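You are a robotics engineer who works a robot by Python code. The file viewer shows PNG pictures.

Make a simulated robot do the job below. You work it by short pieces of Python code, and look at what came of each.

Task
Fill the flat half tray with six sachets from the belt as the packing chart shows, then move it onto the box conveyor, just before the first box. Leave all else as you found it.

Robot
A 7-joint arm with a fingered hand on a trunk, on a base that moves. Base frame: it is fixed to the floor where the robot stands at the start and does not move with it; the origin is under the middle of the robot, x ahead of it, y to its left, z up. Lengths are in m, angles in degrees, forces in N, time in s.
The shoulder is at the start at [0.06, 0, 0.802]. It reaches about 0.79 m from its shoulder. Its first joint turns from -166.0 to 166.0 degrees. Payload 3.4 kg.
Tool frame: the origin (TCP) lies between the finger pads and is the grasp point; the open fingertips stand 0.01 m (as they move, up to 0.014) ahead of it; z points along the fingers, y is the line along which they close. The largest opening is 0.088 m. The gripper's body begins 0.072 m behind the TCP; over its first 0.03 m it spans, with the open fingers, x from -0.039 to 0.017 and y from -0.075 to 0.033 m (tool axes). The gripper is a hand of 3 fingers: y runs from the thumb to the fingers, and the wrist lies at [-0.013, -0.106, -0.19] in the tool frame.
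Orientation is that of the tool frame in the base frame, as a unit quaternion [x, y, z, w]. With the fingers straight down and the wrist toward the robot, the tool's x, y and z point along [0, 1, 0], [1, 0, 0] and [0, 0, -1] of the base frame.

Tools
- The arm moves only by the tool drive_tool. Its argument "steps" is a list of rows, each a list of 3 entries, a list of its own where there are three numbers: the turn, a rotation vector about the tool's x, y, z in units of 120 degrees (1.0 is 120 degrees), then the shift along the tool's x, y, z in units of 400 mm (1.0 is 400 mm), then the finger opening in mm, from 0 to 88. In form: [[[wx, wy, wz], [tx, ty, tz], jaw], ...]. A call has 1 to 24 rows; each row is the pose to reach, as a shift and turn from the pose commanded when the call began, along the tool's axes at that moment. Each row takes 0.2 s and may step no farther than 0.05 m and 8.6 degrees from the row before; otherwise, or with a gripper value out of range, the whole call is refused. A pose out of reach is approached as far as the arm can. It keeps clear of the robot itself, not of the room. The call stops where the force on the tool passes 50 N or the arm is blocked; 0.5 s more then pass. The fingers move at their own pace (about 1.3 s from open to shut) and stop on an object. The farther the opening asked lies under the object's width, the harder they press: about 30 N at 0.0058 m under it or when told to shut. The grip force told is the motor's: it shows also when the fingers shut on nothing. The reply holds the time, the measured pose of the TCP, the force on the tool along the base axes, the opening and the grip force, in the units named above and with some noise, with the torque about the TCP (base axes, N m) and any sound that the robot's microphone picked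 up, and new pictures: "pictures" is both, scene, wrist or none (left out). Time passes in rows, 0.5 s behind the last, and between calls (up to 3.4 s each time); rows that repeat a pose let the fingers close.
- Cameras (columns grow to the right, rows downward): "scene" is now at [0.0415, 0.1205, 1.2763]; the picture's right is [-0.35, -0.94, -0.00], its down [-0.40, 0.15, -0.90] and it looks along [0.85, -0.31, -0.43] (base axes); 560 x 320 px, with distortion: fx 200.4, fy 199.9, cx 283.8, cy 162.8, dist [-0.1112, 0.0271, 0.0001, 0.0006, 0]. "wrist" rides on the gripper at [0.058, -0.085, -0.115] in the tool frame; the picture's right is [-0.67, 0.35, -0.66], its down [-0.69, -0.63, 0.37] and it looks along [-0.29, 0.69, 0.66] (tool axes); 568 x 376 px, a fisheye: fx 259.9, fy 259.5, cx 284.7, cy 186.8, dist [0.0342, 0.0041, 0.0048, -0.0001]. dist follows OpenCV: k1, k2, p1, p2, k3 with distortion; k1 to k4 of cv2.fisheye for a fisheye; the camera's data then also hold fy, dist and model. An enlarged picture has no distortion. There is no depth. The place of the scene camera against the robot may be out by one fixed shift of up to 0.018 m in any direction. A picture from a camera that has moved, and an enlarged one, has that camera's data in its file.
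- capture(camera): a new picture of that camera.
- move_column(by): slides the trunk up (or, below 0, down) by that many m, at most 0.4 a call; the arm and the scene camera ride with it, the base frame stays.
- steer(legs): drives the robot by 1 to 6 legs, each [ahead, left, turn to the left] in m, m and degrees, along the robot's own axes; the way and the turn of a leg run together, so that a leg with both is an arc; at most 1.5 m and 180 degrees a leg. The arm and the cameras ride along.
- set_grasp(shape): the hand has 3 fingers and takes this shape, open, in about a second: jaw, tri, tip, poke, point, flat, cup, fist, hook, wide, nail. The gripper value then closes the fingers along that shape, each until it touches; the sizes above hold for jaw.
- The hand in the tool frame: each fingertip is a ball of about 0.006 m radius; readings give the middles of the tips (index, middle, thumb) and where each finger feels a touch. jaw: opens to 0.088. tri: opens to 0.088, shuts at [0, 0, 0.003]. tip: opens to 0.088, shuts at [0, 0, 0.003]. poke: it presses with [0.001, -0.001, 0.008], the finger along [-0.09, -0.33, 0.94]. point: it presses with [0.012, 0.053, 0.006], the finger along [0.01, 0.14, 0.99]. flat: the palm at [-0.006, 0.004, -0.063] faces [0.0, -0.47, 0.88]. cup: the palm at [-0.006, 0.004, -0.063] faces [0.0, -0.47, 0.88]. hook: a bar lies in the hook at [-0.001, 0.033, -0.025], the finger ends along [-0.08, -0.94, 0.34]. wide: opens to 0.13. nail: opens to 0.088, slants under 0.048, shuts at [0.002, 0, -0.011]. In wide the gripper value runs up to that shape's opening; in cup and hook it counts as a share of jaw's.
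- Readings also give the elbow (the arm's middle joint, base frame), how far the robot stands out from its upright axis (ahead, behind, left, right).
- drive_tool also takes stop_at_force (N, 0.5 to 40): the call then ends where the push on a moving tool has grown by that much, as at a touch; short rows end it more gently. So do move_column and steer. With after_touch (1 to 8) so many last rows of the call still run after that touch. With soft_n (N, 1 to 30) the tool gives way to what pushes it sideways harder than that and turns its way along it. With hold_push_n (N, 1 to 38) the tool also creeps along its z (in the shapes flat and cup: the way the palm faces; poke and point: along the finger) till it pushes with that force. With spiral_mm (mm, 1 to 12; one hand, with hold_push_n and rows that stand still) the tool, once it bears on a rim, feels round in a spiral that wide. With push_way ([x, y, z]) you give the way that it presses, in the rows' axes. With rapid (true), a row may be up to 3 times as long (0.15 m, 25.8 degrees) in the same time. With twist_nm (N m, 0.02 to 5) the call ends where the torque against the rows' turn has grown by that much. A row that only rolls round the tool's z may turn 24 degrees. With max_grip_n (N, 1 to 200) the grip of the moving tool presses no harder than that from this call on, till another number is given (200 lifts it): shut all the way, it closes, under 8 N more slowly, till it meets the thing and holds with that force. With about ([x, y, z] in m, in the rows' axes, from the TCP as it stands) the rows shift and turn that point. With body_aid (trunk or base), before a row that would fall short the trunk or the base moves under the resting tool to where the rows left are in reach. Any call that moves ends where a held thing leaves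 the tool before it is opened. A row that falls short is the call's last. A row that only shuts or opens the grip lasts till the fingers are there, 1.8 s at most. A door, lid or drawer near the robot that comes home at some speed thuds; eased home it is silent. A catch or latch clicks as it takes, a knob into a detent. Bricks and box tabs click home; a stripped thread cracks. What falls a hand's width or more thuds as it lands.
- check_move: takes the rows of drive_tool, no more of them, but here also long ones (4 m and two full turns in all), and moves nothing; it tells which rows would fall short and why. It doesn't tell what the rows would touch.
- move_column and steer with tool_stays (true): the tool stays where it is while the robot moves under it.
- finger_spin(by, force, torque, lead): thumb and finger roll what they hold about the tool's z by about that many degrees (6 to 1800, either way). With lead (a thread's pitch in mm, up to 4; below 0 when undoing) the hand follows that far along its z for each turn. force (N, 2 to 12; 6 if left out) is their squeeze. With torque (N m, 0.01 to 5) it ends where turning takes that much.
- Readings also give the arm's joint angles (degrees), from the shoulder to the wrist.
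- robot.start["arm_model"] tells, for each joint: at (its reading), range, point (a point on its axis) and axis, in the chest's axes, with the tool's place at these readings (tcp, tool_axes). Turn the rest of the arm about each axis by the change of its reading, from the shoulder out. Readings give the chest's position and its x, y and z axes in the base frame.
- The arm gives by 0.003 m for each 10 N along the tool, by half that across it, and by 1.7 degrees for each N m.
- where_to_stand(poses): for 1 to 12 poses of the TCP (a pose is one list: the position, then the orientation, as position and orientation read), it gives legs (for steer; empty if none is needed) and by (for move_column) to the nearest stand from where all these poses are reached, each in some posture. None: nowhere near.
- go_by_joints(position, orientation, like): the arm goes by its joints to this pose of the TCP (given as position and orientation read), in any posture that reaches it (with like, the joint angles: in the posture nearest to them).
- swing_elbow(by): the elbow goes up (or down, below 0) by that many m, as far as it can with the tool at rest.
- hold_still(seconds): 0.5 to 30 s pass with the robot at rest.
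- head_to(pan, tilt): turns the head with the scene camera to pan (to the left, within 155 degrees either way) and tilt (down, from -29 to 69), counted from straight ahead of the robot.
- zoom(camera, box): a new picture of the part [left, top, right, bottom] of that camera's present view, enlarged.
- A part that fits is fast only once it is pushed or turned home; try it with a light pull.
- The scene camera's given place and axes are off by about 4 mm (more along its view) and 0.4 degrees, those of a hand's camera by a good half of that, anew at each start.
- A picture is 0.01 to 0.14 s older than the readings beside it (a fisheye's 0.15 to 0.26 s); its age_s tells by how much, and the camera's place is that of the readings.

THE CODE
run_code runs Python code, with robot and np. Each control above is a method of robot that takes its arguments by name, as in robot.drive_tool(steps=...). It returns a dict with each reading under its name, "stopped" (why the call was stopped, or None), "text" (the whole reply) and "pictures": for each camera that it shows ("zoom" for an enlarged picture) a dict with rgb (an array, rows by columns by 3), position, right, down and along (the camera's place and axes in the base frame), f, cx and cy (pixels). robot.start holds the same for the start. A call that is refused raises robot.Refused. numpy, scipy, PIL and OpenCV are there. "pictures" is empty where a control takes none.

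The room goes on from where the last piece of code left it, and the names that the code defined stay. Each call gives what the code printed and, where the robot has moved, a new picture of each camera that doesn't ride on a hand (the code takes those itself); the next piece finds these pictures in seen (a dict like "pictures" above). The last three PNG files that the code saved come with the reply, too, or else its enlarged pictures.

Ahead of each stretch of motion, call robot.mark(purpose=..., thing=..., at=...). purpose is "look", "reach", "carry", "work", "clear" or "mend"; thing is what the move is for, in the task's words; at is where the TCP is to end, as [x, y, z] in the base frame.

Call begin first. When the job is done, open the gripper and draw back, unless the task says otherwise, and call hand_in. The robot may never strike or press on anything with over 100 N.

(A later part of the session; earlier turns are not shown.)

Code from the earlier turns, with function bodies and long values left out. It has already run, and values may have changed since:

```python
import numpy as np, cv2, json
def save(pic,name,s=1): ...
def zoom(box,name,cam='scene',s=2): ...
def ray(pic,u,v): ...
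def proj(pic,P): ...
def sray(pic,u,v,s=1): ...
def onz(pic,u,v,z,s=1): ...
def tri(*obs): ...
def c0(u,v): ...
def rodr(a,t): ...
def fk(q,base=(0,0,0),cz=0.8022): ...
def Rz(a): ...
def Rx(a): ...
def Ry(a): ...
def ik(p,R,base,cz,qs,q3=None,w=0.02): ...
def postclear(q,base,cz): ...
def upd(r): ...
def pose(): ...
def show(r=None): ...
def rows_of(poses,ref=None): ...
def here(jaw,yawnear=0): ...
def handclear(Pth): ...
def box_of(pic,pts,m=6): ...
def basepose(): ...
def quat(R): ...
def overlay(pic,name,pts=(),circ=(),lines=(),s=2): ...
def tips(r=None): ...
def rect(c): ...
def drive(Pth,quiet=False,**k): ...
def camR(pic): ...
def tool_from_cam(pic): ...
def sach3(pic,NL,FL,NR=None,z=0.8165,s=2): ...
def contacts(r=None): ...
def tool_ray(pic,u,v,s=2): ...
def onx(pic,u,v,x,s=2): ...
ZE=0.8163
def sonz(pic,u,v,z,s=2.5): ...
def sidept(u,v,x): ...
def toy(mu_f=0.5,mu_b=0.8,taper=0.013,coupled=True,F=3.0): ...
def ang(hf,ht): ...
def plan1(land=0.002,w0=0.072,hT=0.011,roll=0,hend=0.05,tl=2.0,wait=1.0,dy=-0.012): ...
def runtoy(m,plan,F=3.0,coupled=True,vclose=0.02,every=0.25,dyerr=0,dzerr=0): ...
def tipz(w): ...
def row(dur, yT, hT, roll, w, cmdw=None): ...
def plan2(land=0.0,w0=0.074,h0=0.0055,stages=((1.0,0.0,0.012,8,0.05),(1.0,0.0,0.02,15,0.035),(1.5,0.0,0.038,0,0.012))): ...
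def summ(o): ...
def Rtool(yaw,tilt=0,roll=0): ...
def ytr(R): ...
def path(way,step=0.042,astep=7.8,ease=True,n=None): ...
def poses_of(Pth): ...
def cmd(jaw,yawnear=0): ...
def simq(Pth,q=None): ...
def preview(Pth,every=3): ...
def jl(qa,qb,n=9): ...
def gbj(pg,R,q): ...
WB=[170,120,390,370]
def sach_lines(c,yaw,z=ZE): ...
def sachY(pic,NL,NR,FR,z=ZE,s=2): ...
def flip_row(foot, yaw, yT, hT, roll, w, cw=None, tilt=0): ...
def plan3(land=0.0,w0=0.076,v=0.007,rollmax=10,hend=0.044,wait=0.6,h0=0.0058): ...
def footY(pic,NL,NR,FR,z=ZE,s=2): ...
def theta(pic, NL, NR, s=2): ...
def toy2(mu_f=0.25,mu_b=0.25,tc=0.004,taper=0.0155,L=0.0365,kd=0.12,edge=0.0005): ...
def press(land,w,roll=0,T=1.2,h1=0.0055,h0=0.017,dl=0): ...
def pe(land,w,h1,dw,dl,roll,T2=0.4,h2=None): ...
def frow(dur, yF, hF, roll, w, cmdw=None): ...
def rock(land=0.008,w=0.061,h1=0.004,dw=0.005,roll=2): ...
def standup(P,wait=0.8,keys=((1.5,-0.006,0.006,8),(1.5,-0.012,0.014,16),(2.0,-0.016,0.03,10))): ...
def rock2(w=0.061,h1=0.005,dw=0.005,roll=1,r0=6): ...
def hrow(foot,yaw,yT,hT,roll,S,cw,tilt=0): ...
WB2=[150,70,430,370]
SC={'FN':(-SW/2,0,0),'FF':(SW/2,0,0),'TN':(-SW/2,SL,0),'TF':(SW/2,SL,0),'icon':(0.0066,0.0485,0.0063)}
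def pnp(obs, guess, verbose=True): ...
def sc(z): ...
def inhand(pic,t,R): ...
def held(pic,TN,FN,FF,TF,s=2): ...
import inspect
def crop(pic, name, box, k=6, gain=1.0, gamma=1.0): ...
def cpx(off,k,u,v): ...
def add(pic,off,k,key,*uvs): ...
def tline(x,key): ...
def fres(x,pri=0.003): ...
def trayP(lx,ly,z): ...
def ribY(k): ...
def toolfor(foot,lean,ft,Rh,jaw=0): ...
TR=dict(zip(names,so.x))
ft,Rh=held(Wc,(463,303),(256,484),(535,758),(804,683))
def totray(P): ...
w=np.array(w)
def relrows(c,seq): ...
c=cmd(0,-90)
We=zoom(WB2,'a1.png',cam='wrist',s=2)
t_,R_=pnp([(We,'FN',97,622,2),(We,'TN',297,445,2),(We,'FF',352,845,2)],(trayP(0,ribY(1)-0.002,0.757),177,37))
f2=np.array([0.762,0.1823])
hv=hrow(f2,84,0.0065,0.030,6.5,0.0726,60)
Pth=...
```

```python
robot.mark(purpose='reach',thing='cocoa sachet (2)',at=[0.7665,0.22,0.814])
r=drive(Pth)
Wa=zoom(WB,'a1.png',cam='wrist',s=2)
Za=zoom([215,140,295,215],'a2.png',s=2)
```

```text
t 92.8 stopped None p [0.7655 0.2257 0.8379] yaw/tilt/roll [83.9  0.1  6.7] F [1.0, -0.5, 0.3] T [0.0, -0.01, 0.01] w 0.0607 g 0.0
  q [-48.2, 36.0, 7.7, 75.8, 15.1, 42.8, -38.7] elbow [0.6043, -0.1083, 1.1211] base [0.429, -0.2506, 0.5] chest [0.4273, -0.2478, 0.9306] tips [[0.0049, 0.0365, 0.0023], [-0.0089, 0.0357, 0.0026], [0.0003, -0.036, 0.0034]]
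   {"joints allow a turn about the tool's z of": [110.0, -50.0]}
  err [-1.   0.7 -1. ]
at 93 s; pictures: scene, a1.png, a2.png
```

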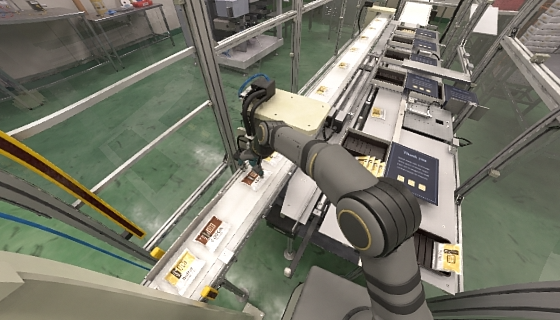

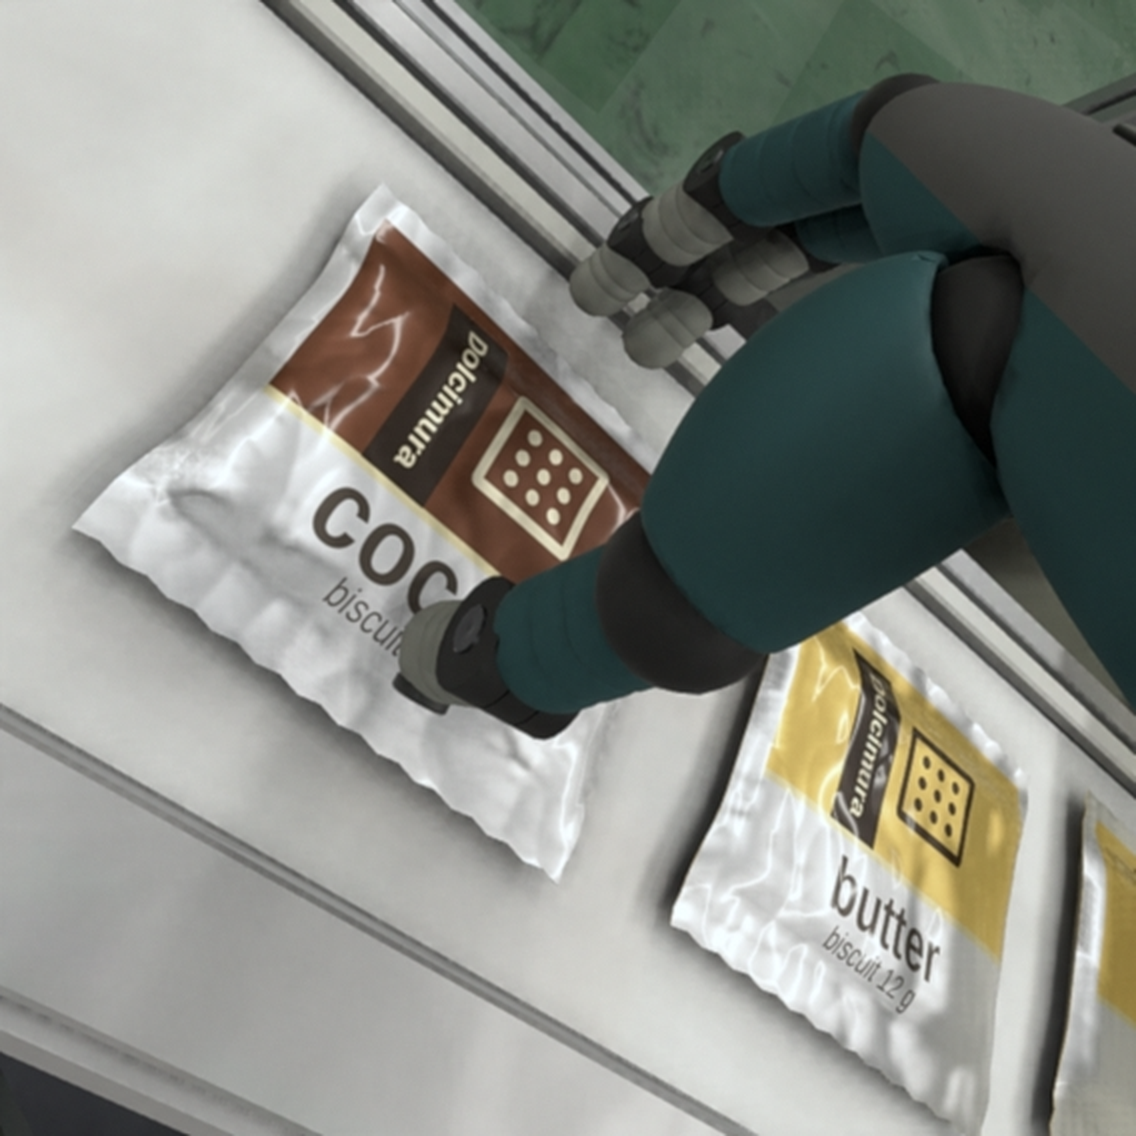

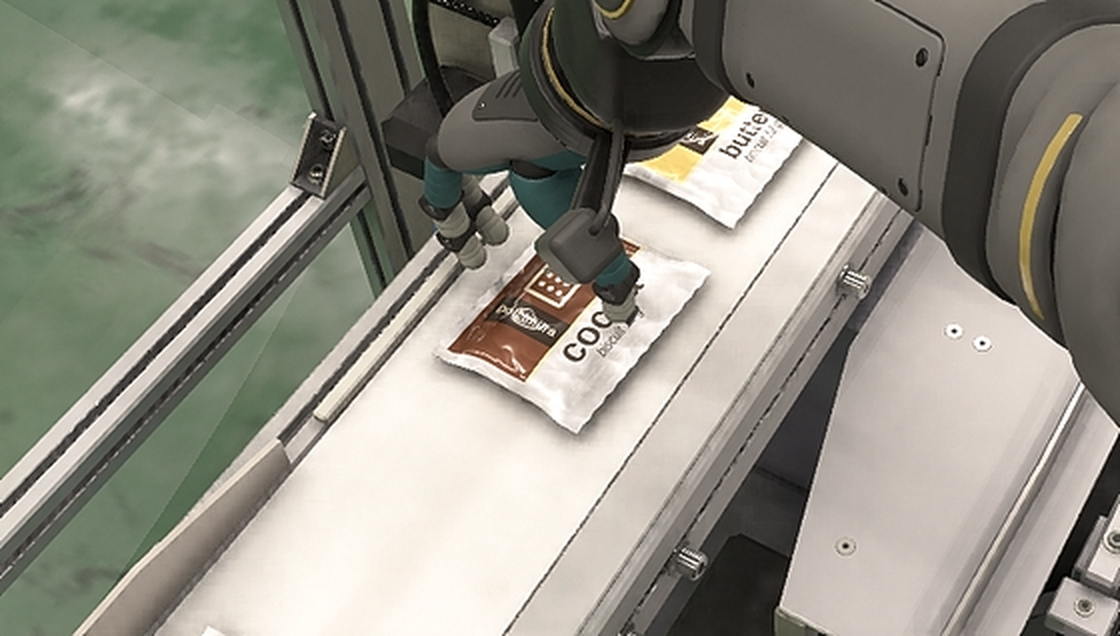

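```python
def sach(pic,FN,FF,TN,s=2):
    A,B_,C=[np.array(onz(pic,*uv,ZE,s)) for uv in (FN,FF,TN)]
    d=B_-A; e=C-A
    yw=np.degrees(np.arctan2(d[1],d[0])); yw2=np.degrees(np.arctan2(e[1],e[0]))-90
    print('foot',((A+B_)/2).round(4),'w %.4f l %.4f yaw %.1f / %.1f'%(np.linalg.norm(d),np.linalg.norm(e),yw,yw2))
    return ((A+B_)/2)[:2],yw+90
f2,y2=sach(Wa,(72,528),(558,883),(382,181))
sach(Wa,(671,921),(980,1145),(800,575))
print(np.round(tips(),4))
```

```text
foot [0.7631 0.1826 0.8163] w 0.0932 l 0.0738 yaw -5.7 / -5.7
foot [0.881  0.1768 0.8163] w 0.0936 l 0.0700 yaw -5.0 / -8.1
[[0.7644 0.262  0.8314]
 [0.7781 0.2597 0.8312]
 [0.7614 0.1898 0.8387]]
at 93 s; pictures: none, as the robot has not moved
```

```python
SEQ=[(0.023,6.5),(0.018,6.5),(0.015,6.5),(0.012,4.5),(0.009,2.5),(0.0065,1),(0.005,0.5),(0.005,0.5)]
Pth=[hrow(f2,y2,0.006,h,ro,0.0726,60) for h,ro in SEQ]
r=drive(Pth); contacts(); print(np.round(tips(),4))
Wa=zoom(WB,'a1.png',cam='wrist',s=2)
Za=zoom([230,150,285,200],'a2.png',s=2)
```

```text
t 94.5 stopped None p [0.7664 0.2235 0.8199] yaw/tilt/roll [84.4 -0.   0.3] F [-1.2, -0.4, 3.7] T [0.06, -0.01, -0.03] w 0.0607 g 0.0
  q [-41.8, 34.5, 13.8, 84.5, 21.3, 32.0, -48.0] elbow [0.6093, -0.1246, 1.1293] base [0.429, -0.2506, 0.5] chest [0.4272, -0.2481, 0.9307] tips [[0.0049, 0.0365, 0.0023], [-0.0093, 0.0348, 0.003], [0.0002, -0.0372, 0.0036]]
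   {'touch': [None, [-0.0082, 0.0349, 0.0099], [0.0, -0.0331, 0.0071]], "joints allow a turn about the tool's z of": [120.0, -60.0]}
  err [-1.  -1.2  2.2]
   index [0.0049, 0.0365, 0.0023] None None
   middle [-0.0093, 0.0348, 0.003] [-0.0082, 0.0349, 0.0099] [1.1 0.1 6.9]
   thumb [0.0002, -0.0372, 0.0036] [0.0, -0.0331, 0.0071] [-0.2  4.1  3.5]
[[0.7651 0.2603 0.8174]
 [0.7791 0.2572 0.8167]
 [0.7626 0.1865 0.8165]]
at 95 s; pictures: scene, a1.png, a2.png
```

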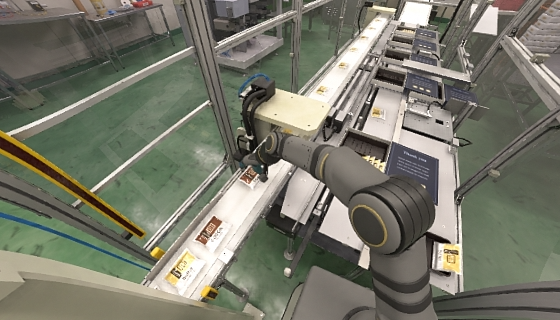

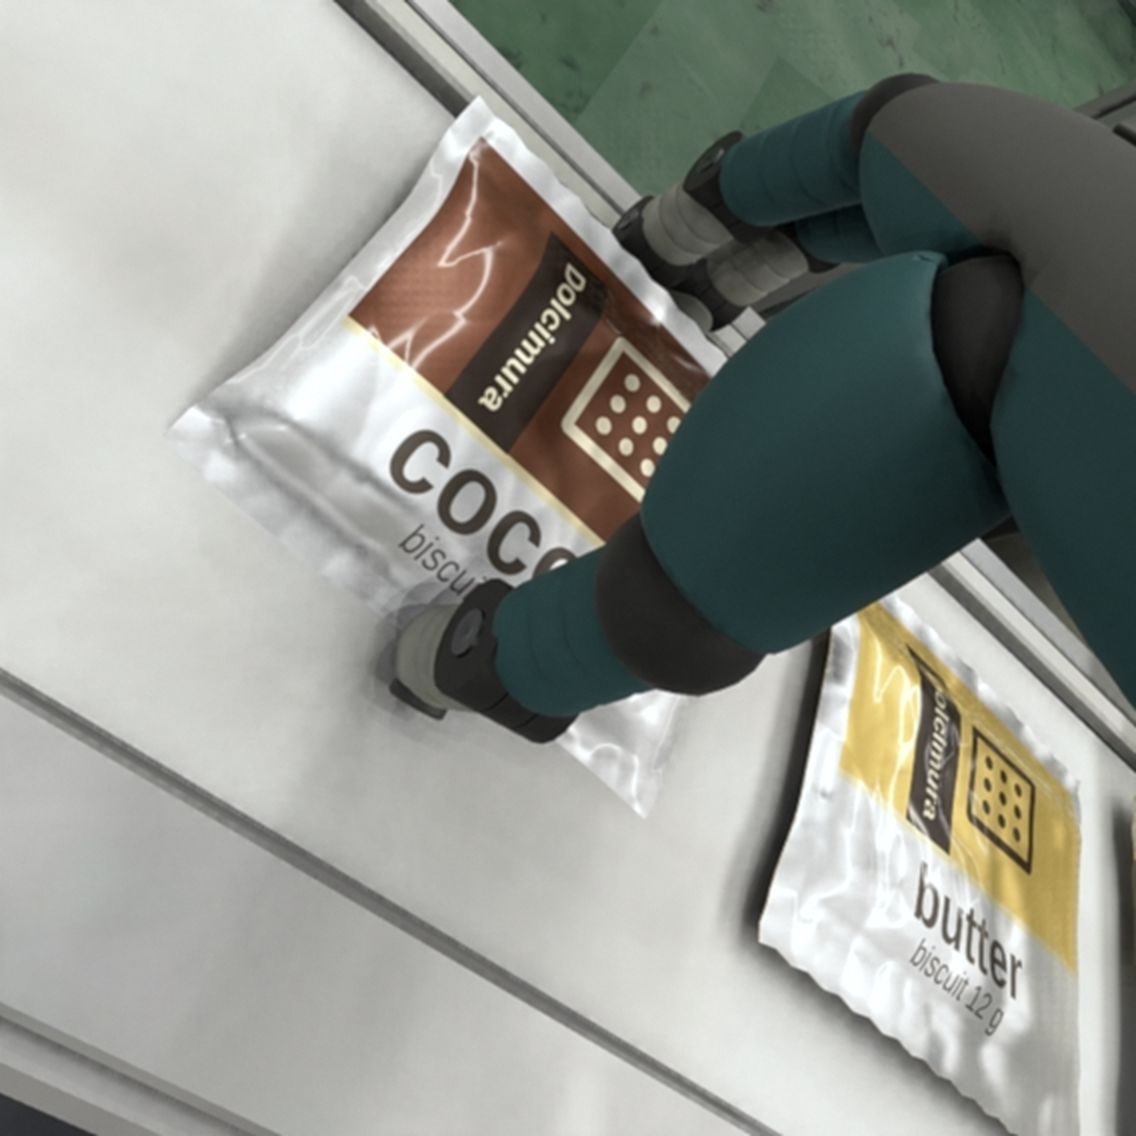

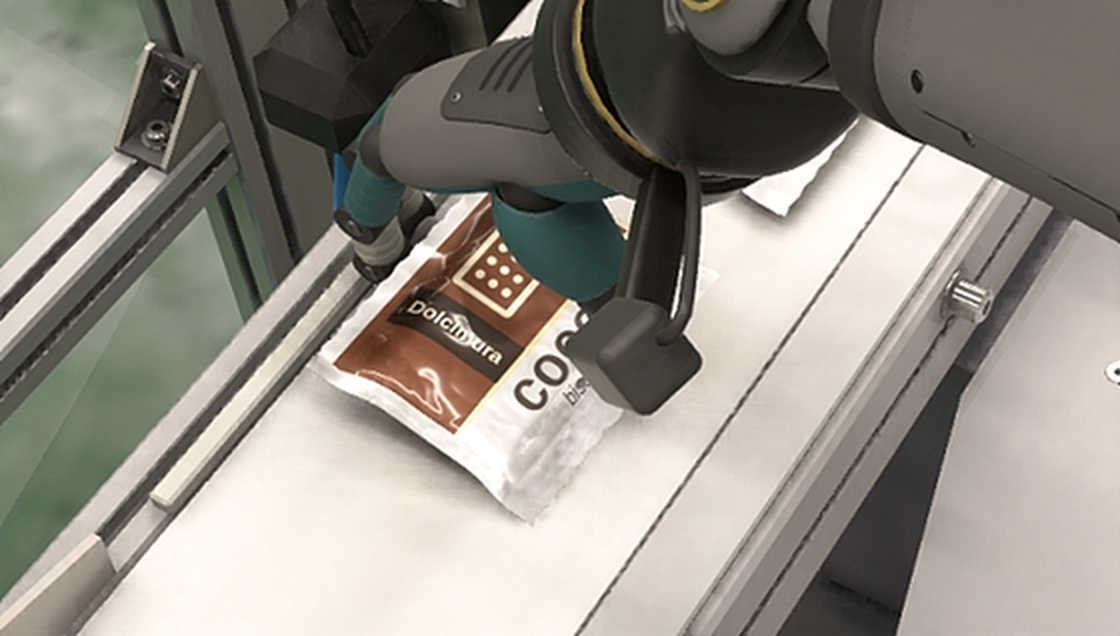

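```python
def meas(pic,FN,FF,TN,foot,yaw,lean,TF=None):
    obs=[(pic,k,*uv,2) for k,uv in (('FN',FN),('FF',FF),('TN',TN),('TF',TF)) if uv is not None]
    return pnp(obs,([foot[0],foot[1],0.811],yaw-90,lean))
meas(Wa,(167,434),(644,820),(478,96),f2,y2,20)
def rel(c,seq):
    e=np.array([np.cos(np.radians(c[3])),np.sin(np.radians(c[3])),0])
    return [[*(np.array(c[:3])+e*dy+[0,0,dz]),c[3],c[4],ro,j] for dy,dz,ro,j in seq]
c0=cmd(60,90)
Pth=rel(c0,[(-0.0005,0.001,0.5,24),(-0.001,0.0015,1,24),(-0.002,0.002,1.5,24),(-0.003,0.003,2,24),(-0.004,0.0035,2.5,24),(-0.005,0.004,3,24)])
r=drive(Pth,max_grip_n=10); contacts(); print(np.round(tips(),4))
Wa=zoom(WB2,'a1.png',cam='wrist',s=2)
Za=zoom([230,150,285,200],'a2.png',s=2)
```

```text
foot [0.7643 0.1927 0.8115] yaw -5.9 lean 11.5 skew 0.2 rms 0.0 edge z [np.float64(0.8117), np.float64(0.8113)]
t 96.3 stopped None p [0.7663 0.2204 0.8217] yaw/tilt/roll [84.3 -0.   3.1] F [0.0, 0.1, -0.2] T [0.01, 0.01, 0.0] w 0.0264 g 9.4
  q [-43.7, 34.2, 11.6, 83.1, 19.0, 35.2, -45.1] elbow [0.6072, -0.1214, 1.1264] base [0.429, -0.2506, 0.5] chest [0.4274, -0.2478, 0.9306] tips [[0.0042, 0.012, 0.0025], [-0.0092, 0.0145, 0.0022], [0.001, -0.0181, 0.0011]]
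   {"joints allow a turn about the tool's z of": [120.0, -60.0]}
  err [-0.6  0.7  0. ]
   index [0.0042, 0.012, 0.0025] None None
   middle [-0.0092, 0.0145, 0.0022] None None
   thumb [0.001, -0.0181, 0.0011] None None
[[0.7633 0.2326 0.8186]
 [0.7769 0.2338 0.8187]
 [0.7635 0.2025 0.8216]]
at 96 s; pictures: scene, a1.png, a2.png
```

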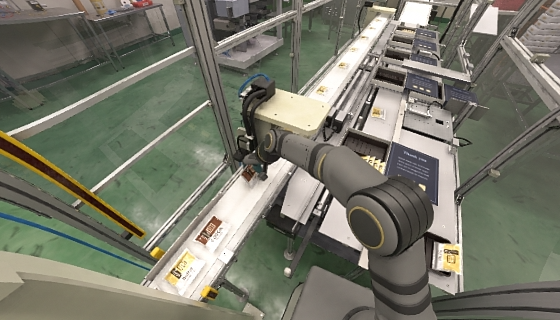

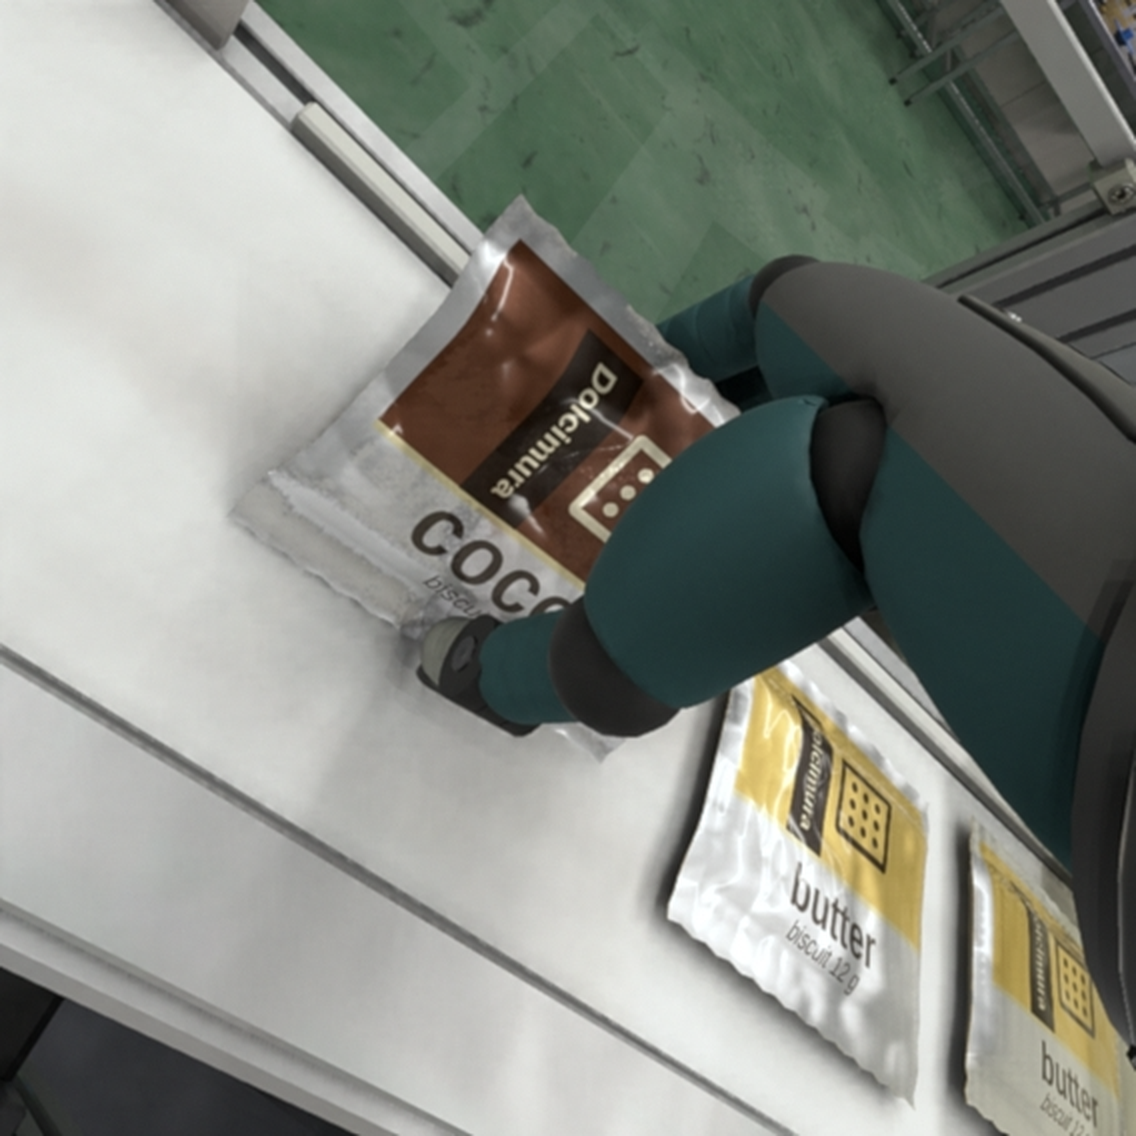

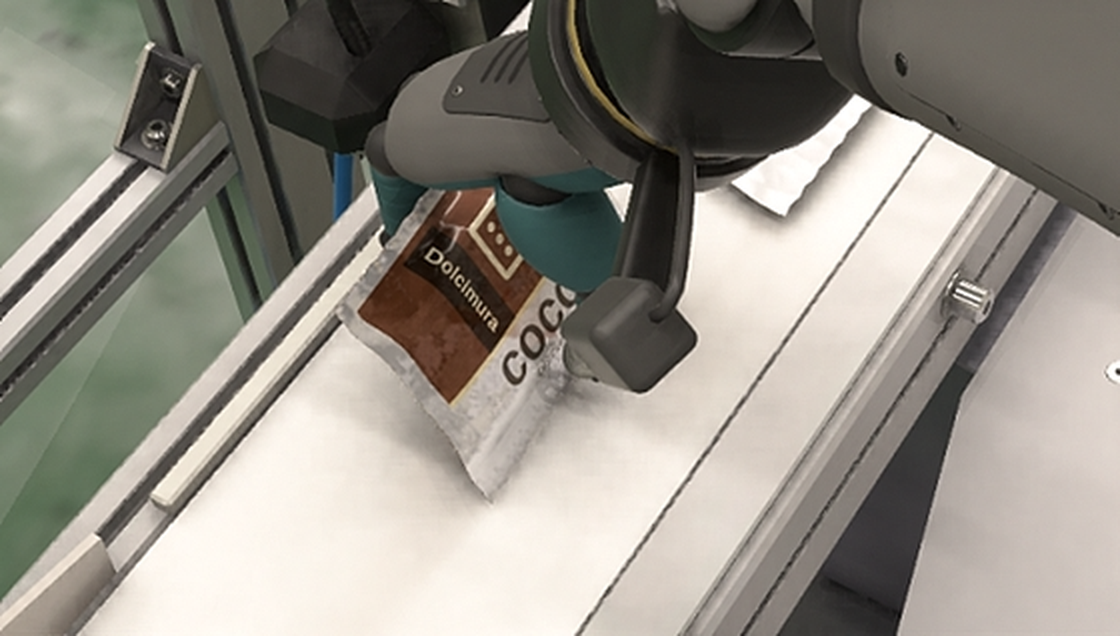

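```python
meas(Wa,(229,514),(601,763),(521,195),f2,y2,40)
r=upd(robot.capture(camera='wrist')); print(r['text'][:900])
Wa=zoom(WB2,'a1.png',cam='wrist',s=2)
```

```text
foot [0.7654 0.2006 0.8093] yaw 0.8 lean 52.5 skew -0.8 rms 0.0 edge z [np.float64(0.8089), np.float64(0.8097)]
taken
at 96 s; pictures: a1.png
```

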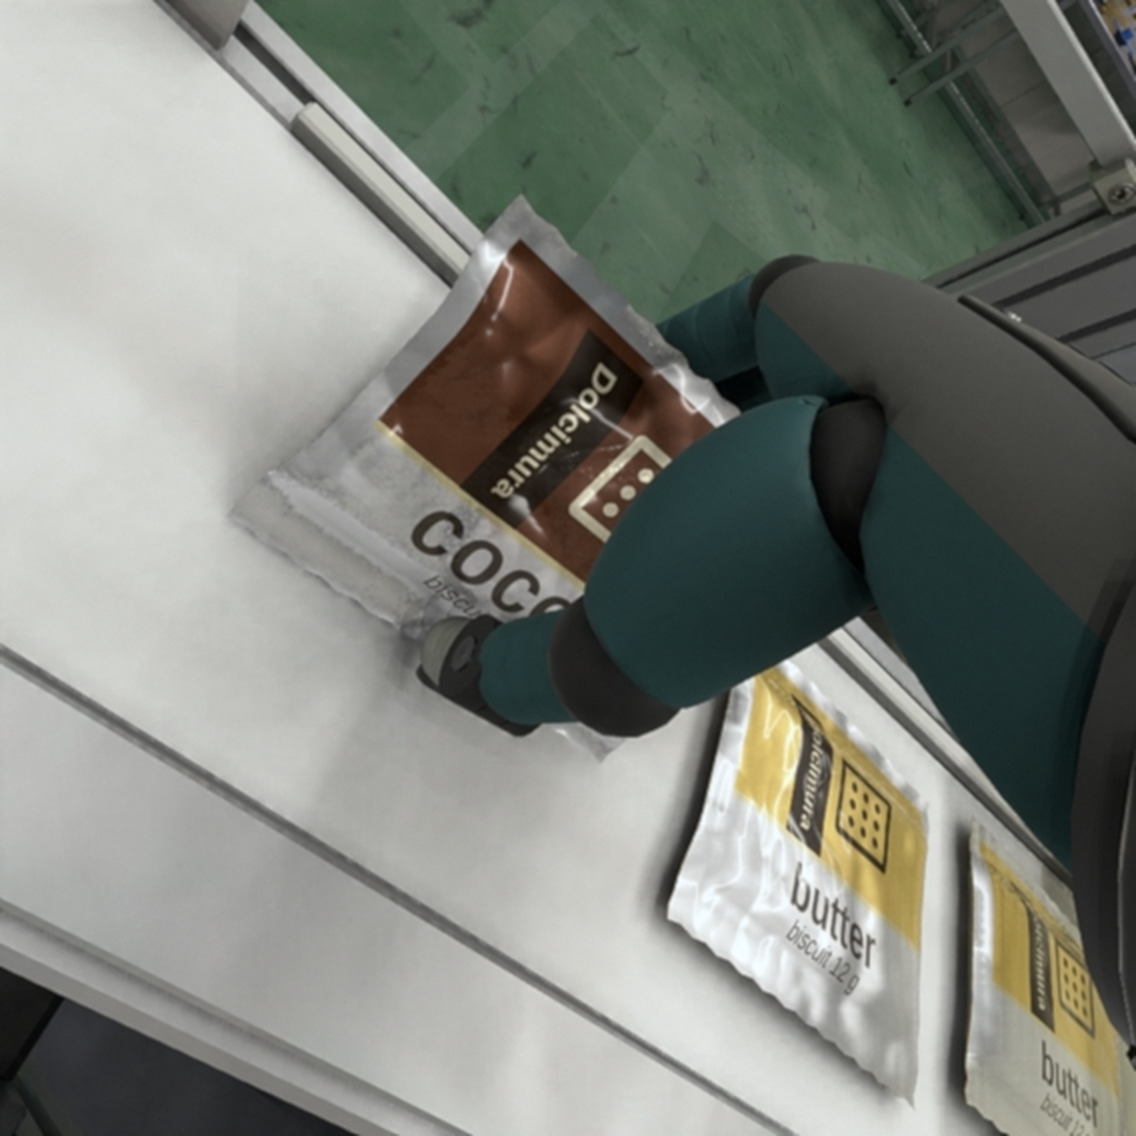

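```python
c1=cmd(24,90); print(np.round(c1,4))
zc=c1[2]
Pth=rel(c1,[(-0.002,0.826-zc,2.5,20),(-0.004,0.831-zc,2,20),(-0.006,0.836-zc,1.5,17),(-0.008,0.841-zc,1,17),(-0.010,0.846-zc,0.5,14),(-0.011,0.850-zc,0,14),(-0.012,0.852-zc,0,14),(-0.012,0.852-zc,0,0),(-0.012,0.852-zc,0,0)])
r=drive(Pth,max_grip_n=7); contacts(); print(np.round(tips(),4))
Wa=zoom(WB2,'a1.png',cam='wrist',s=2)
Za=zoom([230,150,285,200],'a2.png',s=2)
```

```text
[ 0.7669  0.2197  0.8217 84.2533  0.      3.     24.    ]
t 99.0 stopped None p [0.7668 0.2074 0.8515] yaw/tilt/roll [84.3  0.2  0.2] F [1.0, -0.4, -0.2] T [-0.01, 0.0, -0.01] w 0.006 g 7.4
  q [-39.6, 28.7, 14.3, 87.2, 22.3, 35.4, -48.4] elbow [0.5992, -0.1407, 1.141] base [0.429, -0.2506, 0.5] chest [0.4273, -0.2479, 0.9306] tips [[0.006, 0.0049, 0.0031], [-0.0103, 0.0042, 0.0032], [0.0002, -0.0125, 0.0024]]
   {'mean force': [-0.12, 0.07, 0.04], 'touch': [[0.0053, 0.0009, 0.0034], [-0.0088, -0.0001, 0.0015], [0.0, -0.0089, 0.0029]], "joints allow a turn about the tool's z of": [130.0, -60.0]}
  err [ 1.1 -0.4 -0.5]
   index [0.006, 0.0049, 0.0031] [0.0053, 0.0009, 0.0034] [-0.7 -4.   0.3]
   middle [-0.0103, 0.0042, 0.0032] [-0.0088, -0.0001, 0.0015] [ 1.5 -4.3 -1.7]
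   thumb [0.0002, -0.0125, 0.0024] [0.0, -0.0089, 0.0029] [-0.2  3.6  0.5]
[[0.7613 0.2129 0.8484]
 [0.7775 0.2105 0.8482]
 [0.7653 0.195  0.8492]]
at 99 s; pictures: scene, a1.png, a2.png
```

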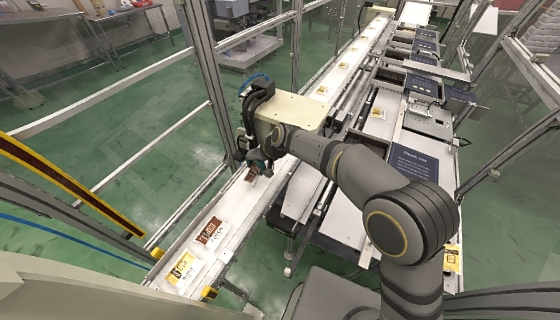

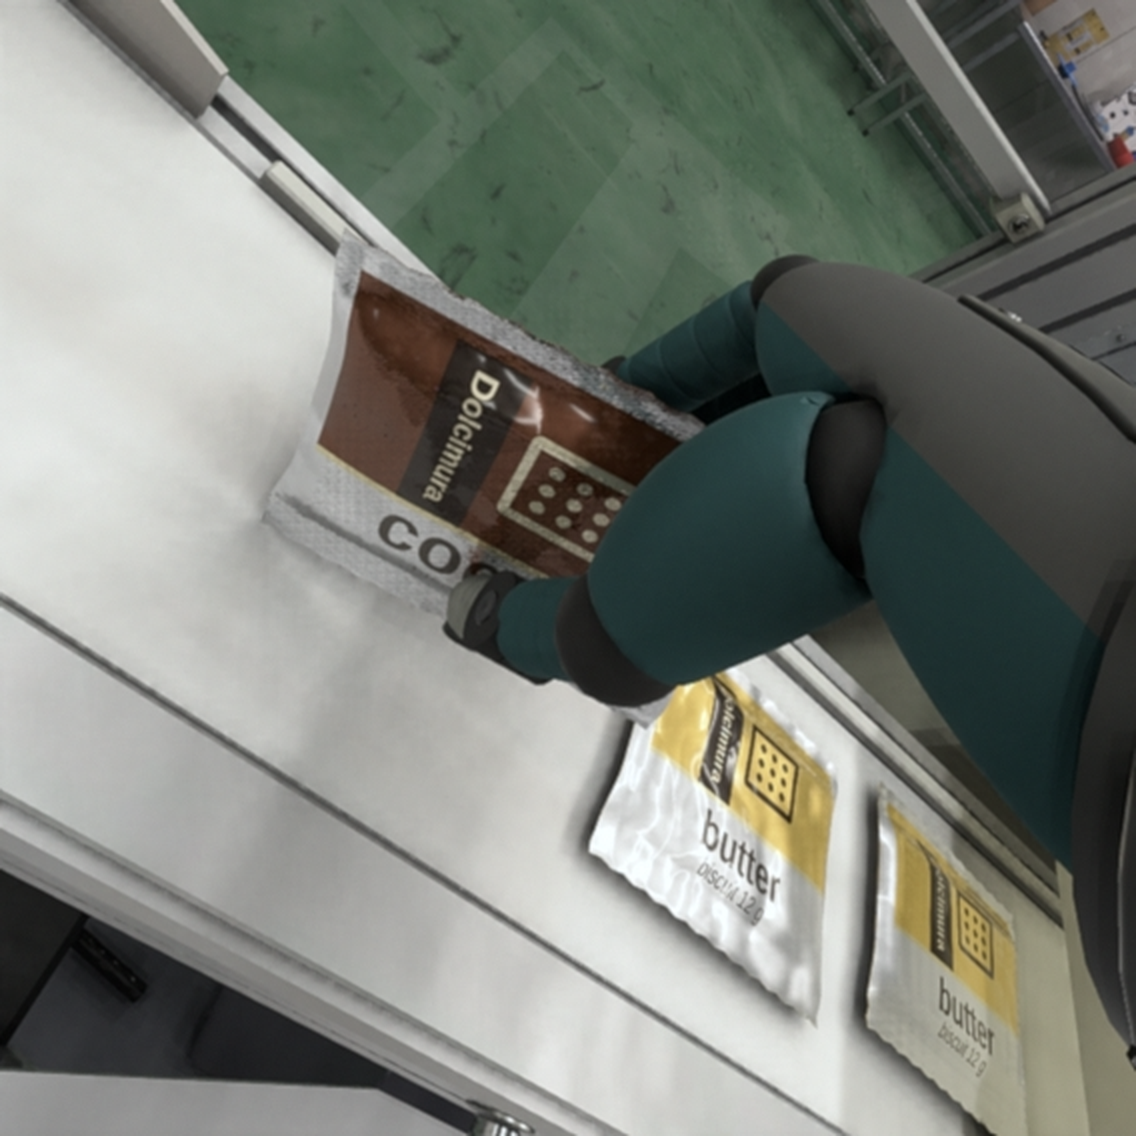

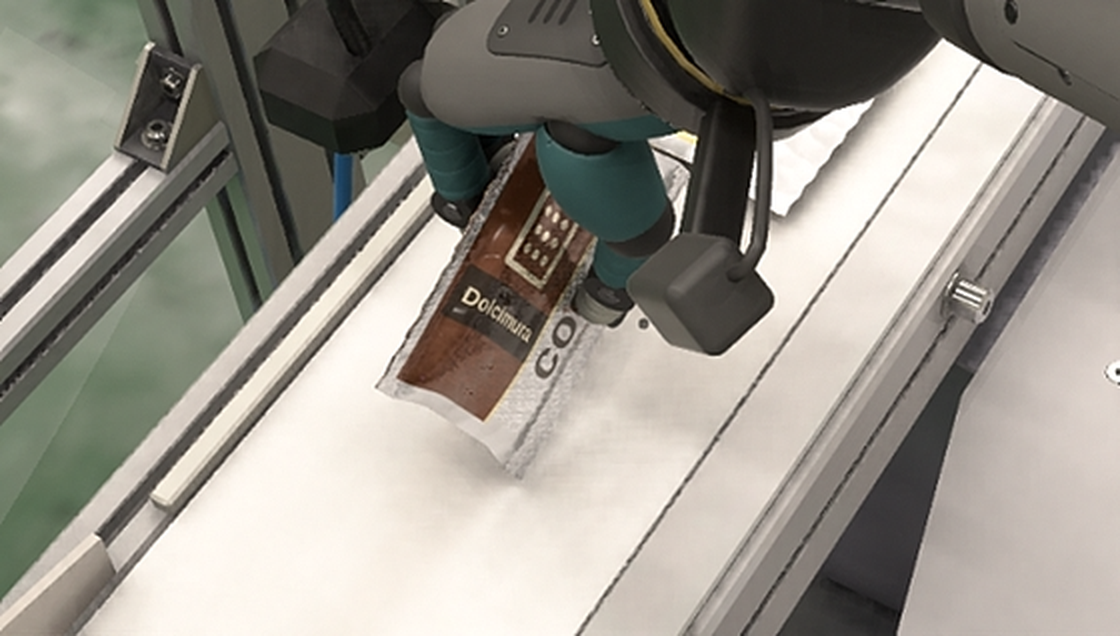

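```python
ft,Rh=held(Wa,(347,229),(263,520),(645,726),None)
p,Rt=tool_from_cam(Wa)
for k in ('FN','FF','TN','TF'): print(k,(p+Rt@(ft+Rh@np.array(SC[k]))).round(4))
print('pinch in sachet frame',Rh.T@(np.array([0,-0.004,0.003])-ft))
print(np.round(toolfor(trayP(0,ribY(2)-0.0052,0.7572),76,ft,Rh),4))
```

```text
in hand: foot [-0.0077 -0.005   0.0246] rotvec [ 11.2 -23.5   1.9] rms 0.02
FN [0.731  0.2045 0.8105]
FF [0.8161 0.197  0.8476]
TN [0.704  0.2219 0.8758]
TF [0.7891 0.2143 0.913 ]
pinch in sachet frame [0.0016 0.0226 0.0035]
[  0.772   -0.3816   0.7826 -94.6422  23.5165   2.9624   0.    ]
at 99 s; pictures: none, as the robot has not moved
```

```python
robot.mark(purpose='mend',thing='cocoa sachet (2)',at=[0.767,0.208,0.852])
c1=cmd(0,90); zc=c1[2]
Pth=rel(c1,[(0,0.847-zc,0,23),(0,0.845-zc,0,23),(0,0.845-zc,0,23),(0,0.849-zc,0,19),(0,0.852-zc,0,19),(0,0.852-zc,0,0),(0,0.852-zc,0,0)])
r=drive(Pth,max_grip_n=7); contacts(); print(np.round(tips(),4))
Wa=zoom(WB2,'a1.png',cam='wrist',s=2)
Za=zoom([230,150,285,200],'a2.png',s=2)
```

```text
t 101.8 stopped None p [0.7661 0.2085 0.8523] yaw/tilt/roll [84.3  0.2  0.2] F [0.1, -0.2, 0.0] T [0.0, 0.01, 0.02] w 0.0081 g 7.3
  q [-39.7, 28.8, 14.4, 87.2, 22.1, 35.4, -48.2] elbow [0.5992, -0.1407, 1.141] base [0.429, -0.2506, 0.5] chest [0.4273, -0.2479, 0.9306] tips [[0.0049, 0.0087, 0.0024], [-0.0098, 0.0076, 0.003], [-0.0003, -0.0101, 0.0019]]
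   {'mean force': [0.07, -0.02, 0.65], 'touch': [[0.0051, 0.0039, 0.0023], [-0.0088, 0.0029, 0.0014], [-0.0003, -0.0062, 0.0036]], "joints allow a turn about the tool's z of": [130.0, -60.0]}
  err [0.4 0.7 0.3]
   index [0.0049, 0.0087, 0.0024] [0.0051, 0.0039, 0.0023] [ 0.2 -4.8 -0.1]
   middle [-0.0098, 0.0076, 0.003] [-0.0088, 0.0029, 0.0014] [ 1.  -4.7 -1.6]
   thumb [-0.0003, -0.0101, 0.0019] [-0.0003, -0.0062, 0.0036] [0.  3.9 1.7]
[[0.7621 0.2176 0.8499]
 [0.7766 0.2151 0.8492]
 [0.7654 0.1984 0.8504]]
at 102 s; pictures: scene, a1.png, a2.png
```

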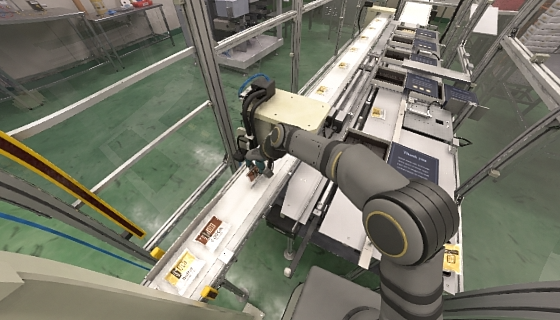

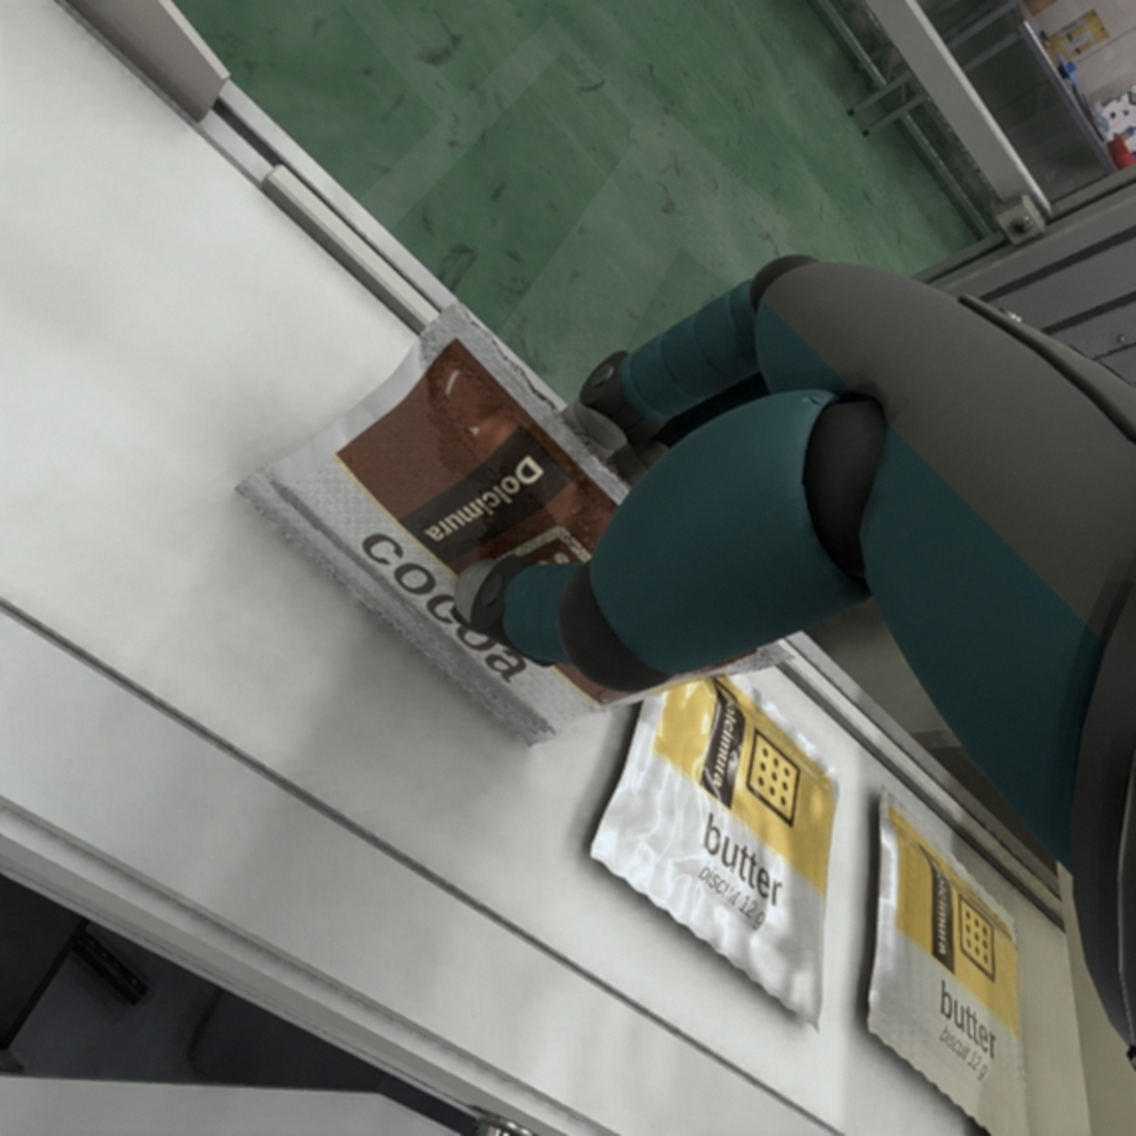

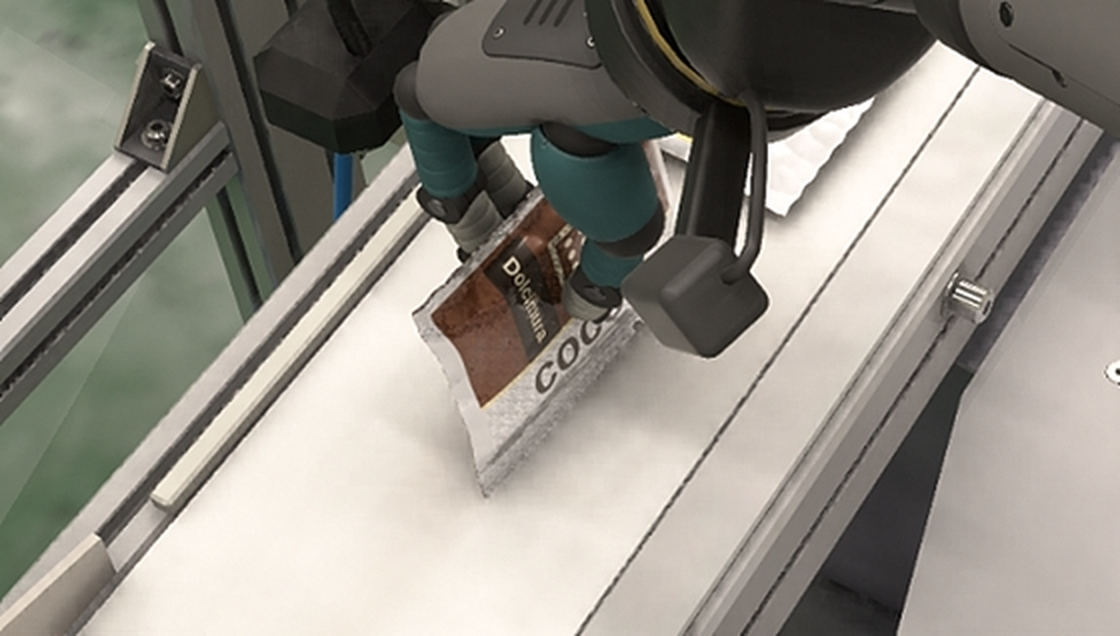

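```python
ft,Rh=held(Wa,(455,302),(235,488),(530,746),(797,658))
def carry_path(k,lean=77,zf=0.783):
    c=cmd(0,90)
    w=toolfor(trayP(0,ribY(k)-0.005,zf),lean,ft,Rh)
    way=[c,[c[0]+0.2*(0.79-c[0]),c[1]-0.025,0.888,c[3]-10,0,0,0],[c[0]+0.6*(0.79-c[0]),0.07,0.91,45,0,0,0],[0.795,-0.10,0.91,-12,0,0,0],[0.783,w[1]+0.11,0.895,-62,w[4]*0.6,w[5]*0.5,0],[w[0],w[1]+0.022,0.858,w[3]+7,w[4],w[5]*0.9,0],w]
    return path(way,step=0.047,astep=8.3),w
Pth,w=carry_path(2); print(len(Pth),np.round(w,4)); preview(Pth)
```

```text
in hand: foot [-0.0025 -0.0059  0.0413] rotvec [ 9.1 -0.1  1.2] rms 0.17
23 [  0.7771  -0.3841   0.8238 -91.8355   0.2821   3.9361   0.    ]
    1 [ 0.768  0.198  0.871 79.836  0.     0.   ] [-41.  24.  12.  90.  21.  35. -43.] [ 0.59 -0.15  1.15] [0.322 0.306 0.366 0.3  ]
    4 [ 0.777  0.112  0.907 55.743  0.     0.   ] [-46.   5.   2. 108.   9.  30. -14.] [ 0.53 -0.21  1.19] [0.34  0.307 0.344 0.287]
    7 [ 0.785  0.027  0.91  31.649  0.     0.   ] [-43.  -7.   1. 121. -15.  31.  23.] [ 0.49 -0.25  1.19] [0.367 0.318 0.339 0.296]
    10 [ 0.792 -0.042  0.91   7.556  0.     0.   ] [-34. -14.   6. 127. -30.  39.  53.] [ 0.46 -0.26  1.19] [0.367 0.324 0.342 0.321]
    13 [  0.795  -0.115   0.91  -16.537   0.002   0.026] [-27. -18.   8. 131. -36.  49.  72.] [ 0.44 -0.27  1.19] [0.367 0.335 0.358 0.363]
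    16 [  0.789  -0.197   0.905 -40.616   0.074   0.833] [-19. -21.   6. 134. -37.  57.  84.] [ 0.43 -0.26  1.19] [0.367 0.353 0.394 0.422]
    19 [  0.782  -0.284   0.893 -64.678   0.182   2.119] [-10. -19.   0. 134. -39.  61.  94.] [ 0.44 -0.26  1.19] [0.367 0.367 0.453 0.5  ]
    22 [  0.777  -0.375   0.842 -88.653   0.282   3.764] [ -1.  -7.  -8. 133. -42.  56. 107.] [ 0.49 -0.25  1.19] [0.367 0.373 0.534 0.595]
    23 [  0.777  -0.384   0.824 -91.835   0.282   3.936] [  0.  -3.  -9. 133. -43.  54. 110.] [ 0.51 -0.25  1.19] [0.367 0.378 0.545 0.607]
every row is in reach
fingertips at the last pose, as now bent (base frame): [[0.782, -0.392, 0.82], [0.768, -0.391, 0.82], [0.777, -0.374, 0.822]]
at 102 s; pictures: scene
```

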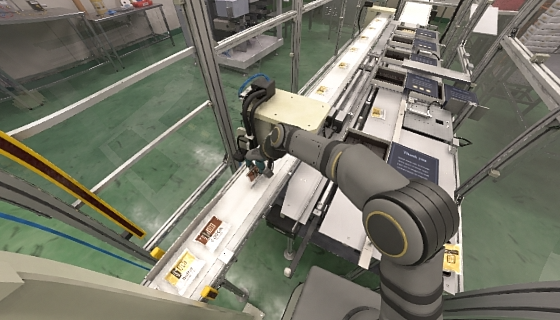

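```python
robot.mark(purpose='carry',thing='cocoa sachet (2)',at=[0.777,-0.384,0.798])
r=drive(Pth); contacts()
Wc=zoom(WB2,'a1.png',cam='wrist',s=2)
ZT=zoom([378,200,482,292],'a2.png',s=2.5)
```

```text
t 107.6 stopped None p [ 0.7781 -0.3846  0.8228] yaw/tilt/roll [-91.5   0.5   3.9] F [-0.7, -0.1, 0.1] T [-0.01, 0.02, 0.0] w 0.0077 g 7.0
  q [0.3, -2.7, -8.7, 132.5, -42.6, 53.7, 110.1] elbow [0.5086, -0.2548, 1.193] base [0.429, -0.2506, 0.5] chest [0.4266, -0.2476, 0.9298] tips [[0.0052, 0.0065, 0.003], [-0.0086, 0.0074, 0.0027], [0.0002, -0.0109, 0.0021]]
   {'touch': [[0.0053, 0.0031, 0.0019], [-0.0083, 0.0025, 0.0027], [0.0006, -0.0056, 0.0017]], "joints allow a turn about the tool's z of": [150.0, -290.0]}
  err [ 1.  -0.5 -1. ]
   index [0.0052, 0.0065, 0.003] [0.0053, 0.0031, 0.0019] [ 0.1 -3.4 -1.1]
   middle [-0.0086, 0.0074, 0.0027] [-0.0083, 0.0025, 0.0027] [ 0.3 -4.9  0. ]
   thumb [0.0002, -0.0109, 0.0021] [0.0006, -0.0056, 0.0017] [ 0.4  5.3 -0.4]
at 108 s; pictures: scene, a1.png, a2.png
```

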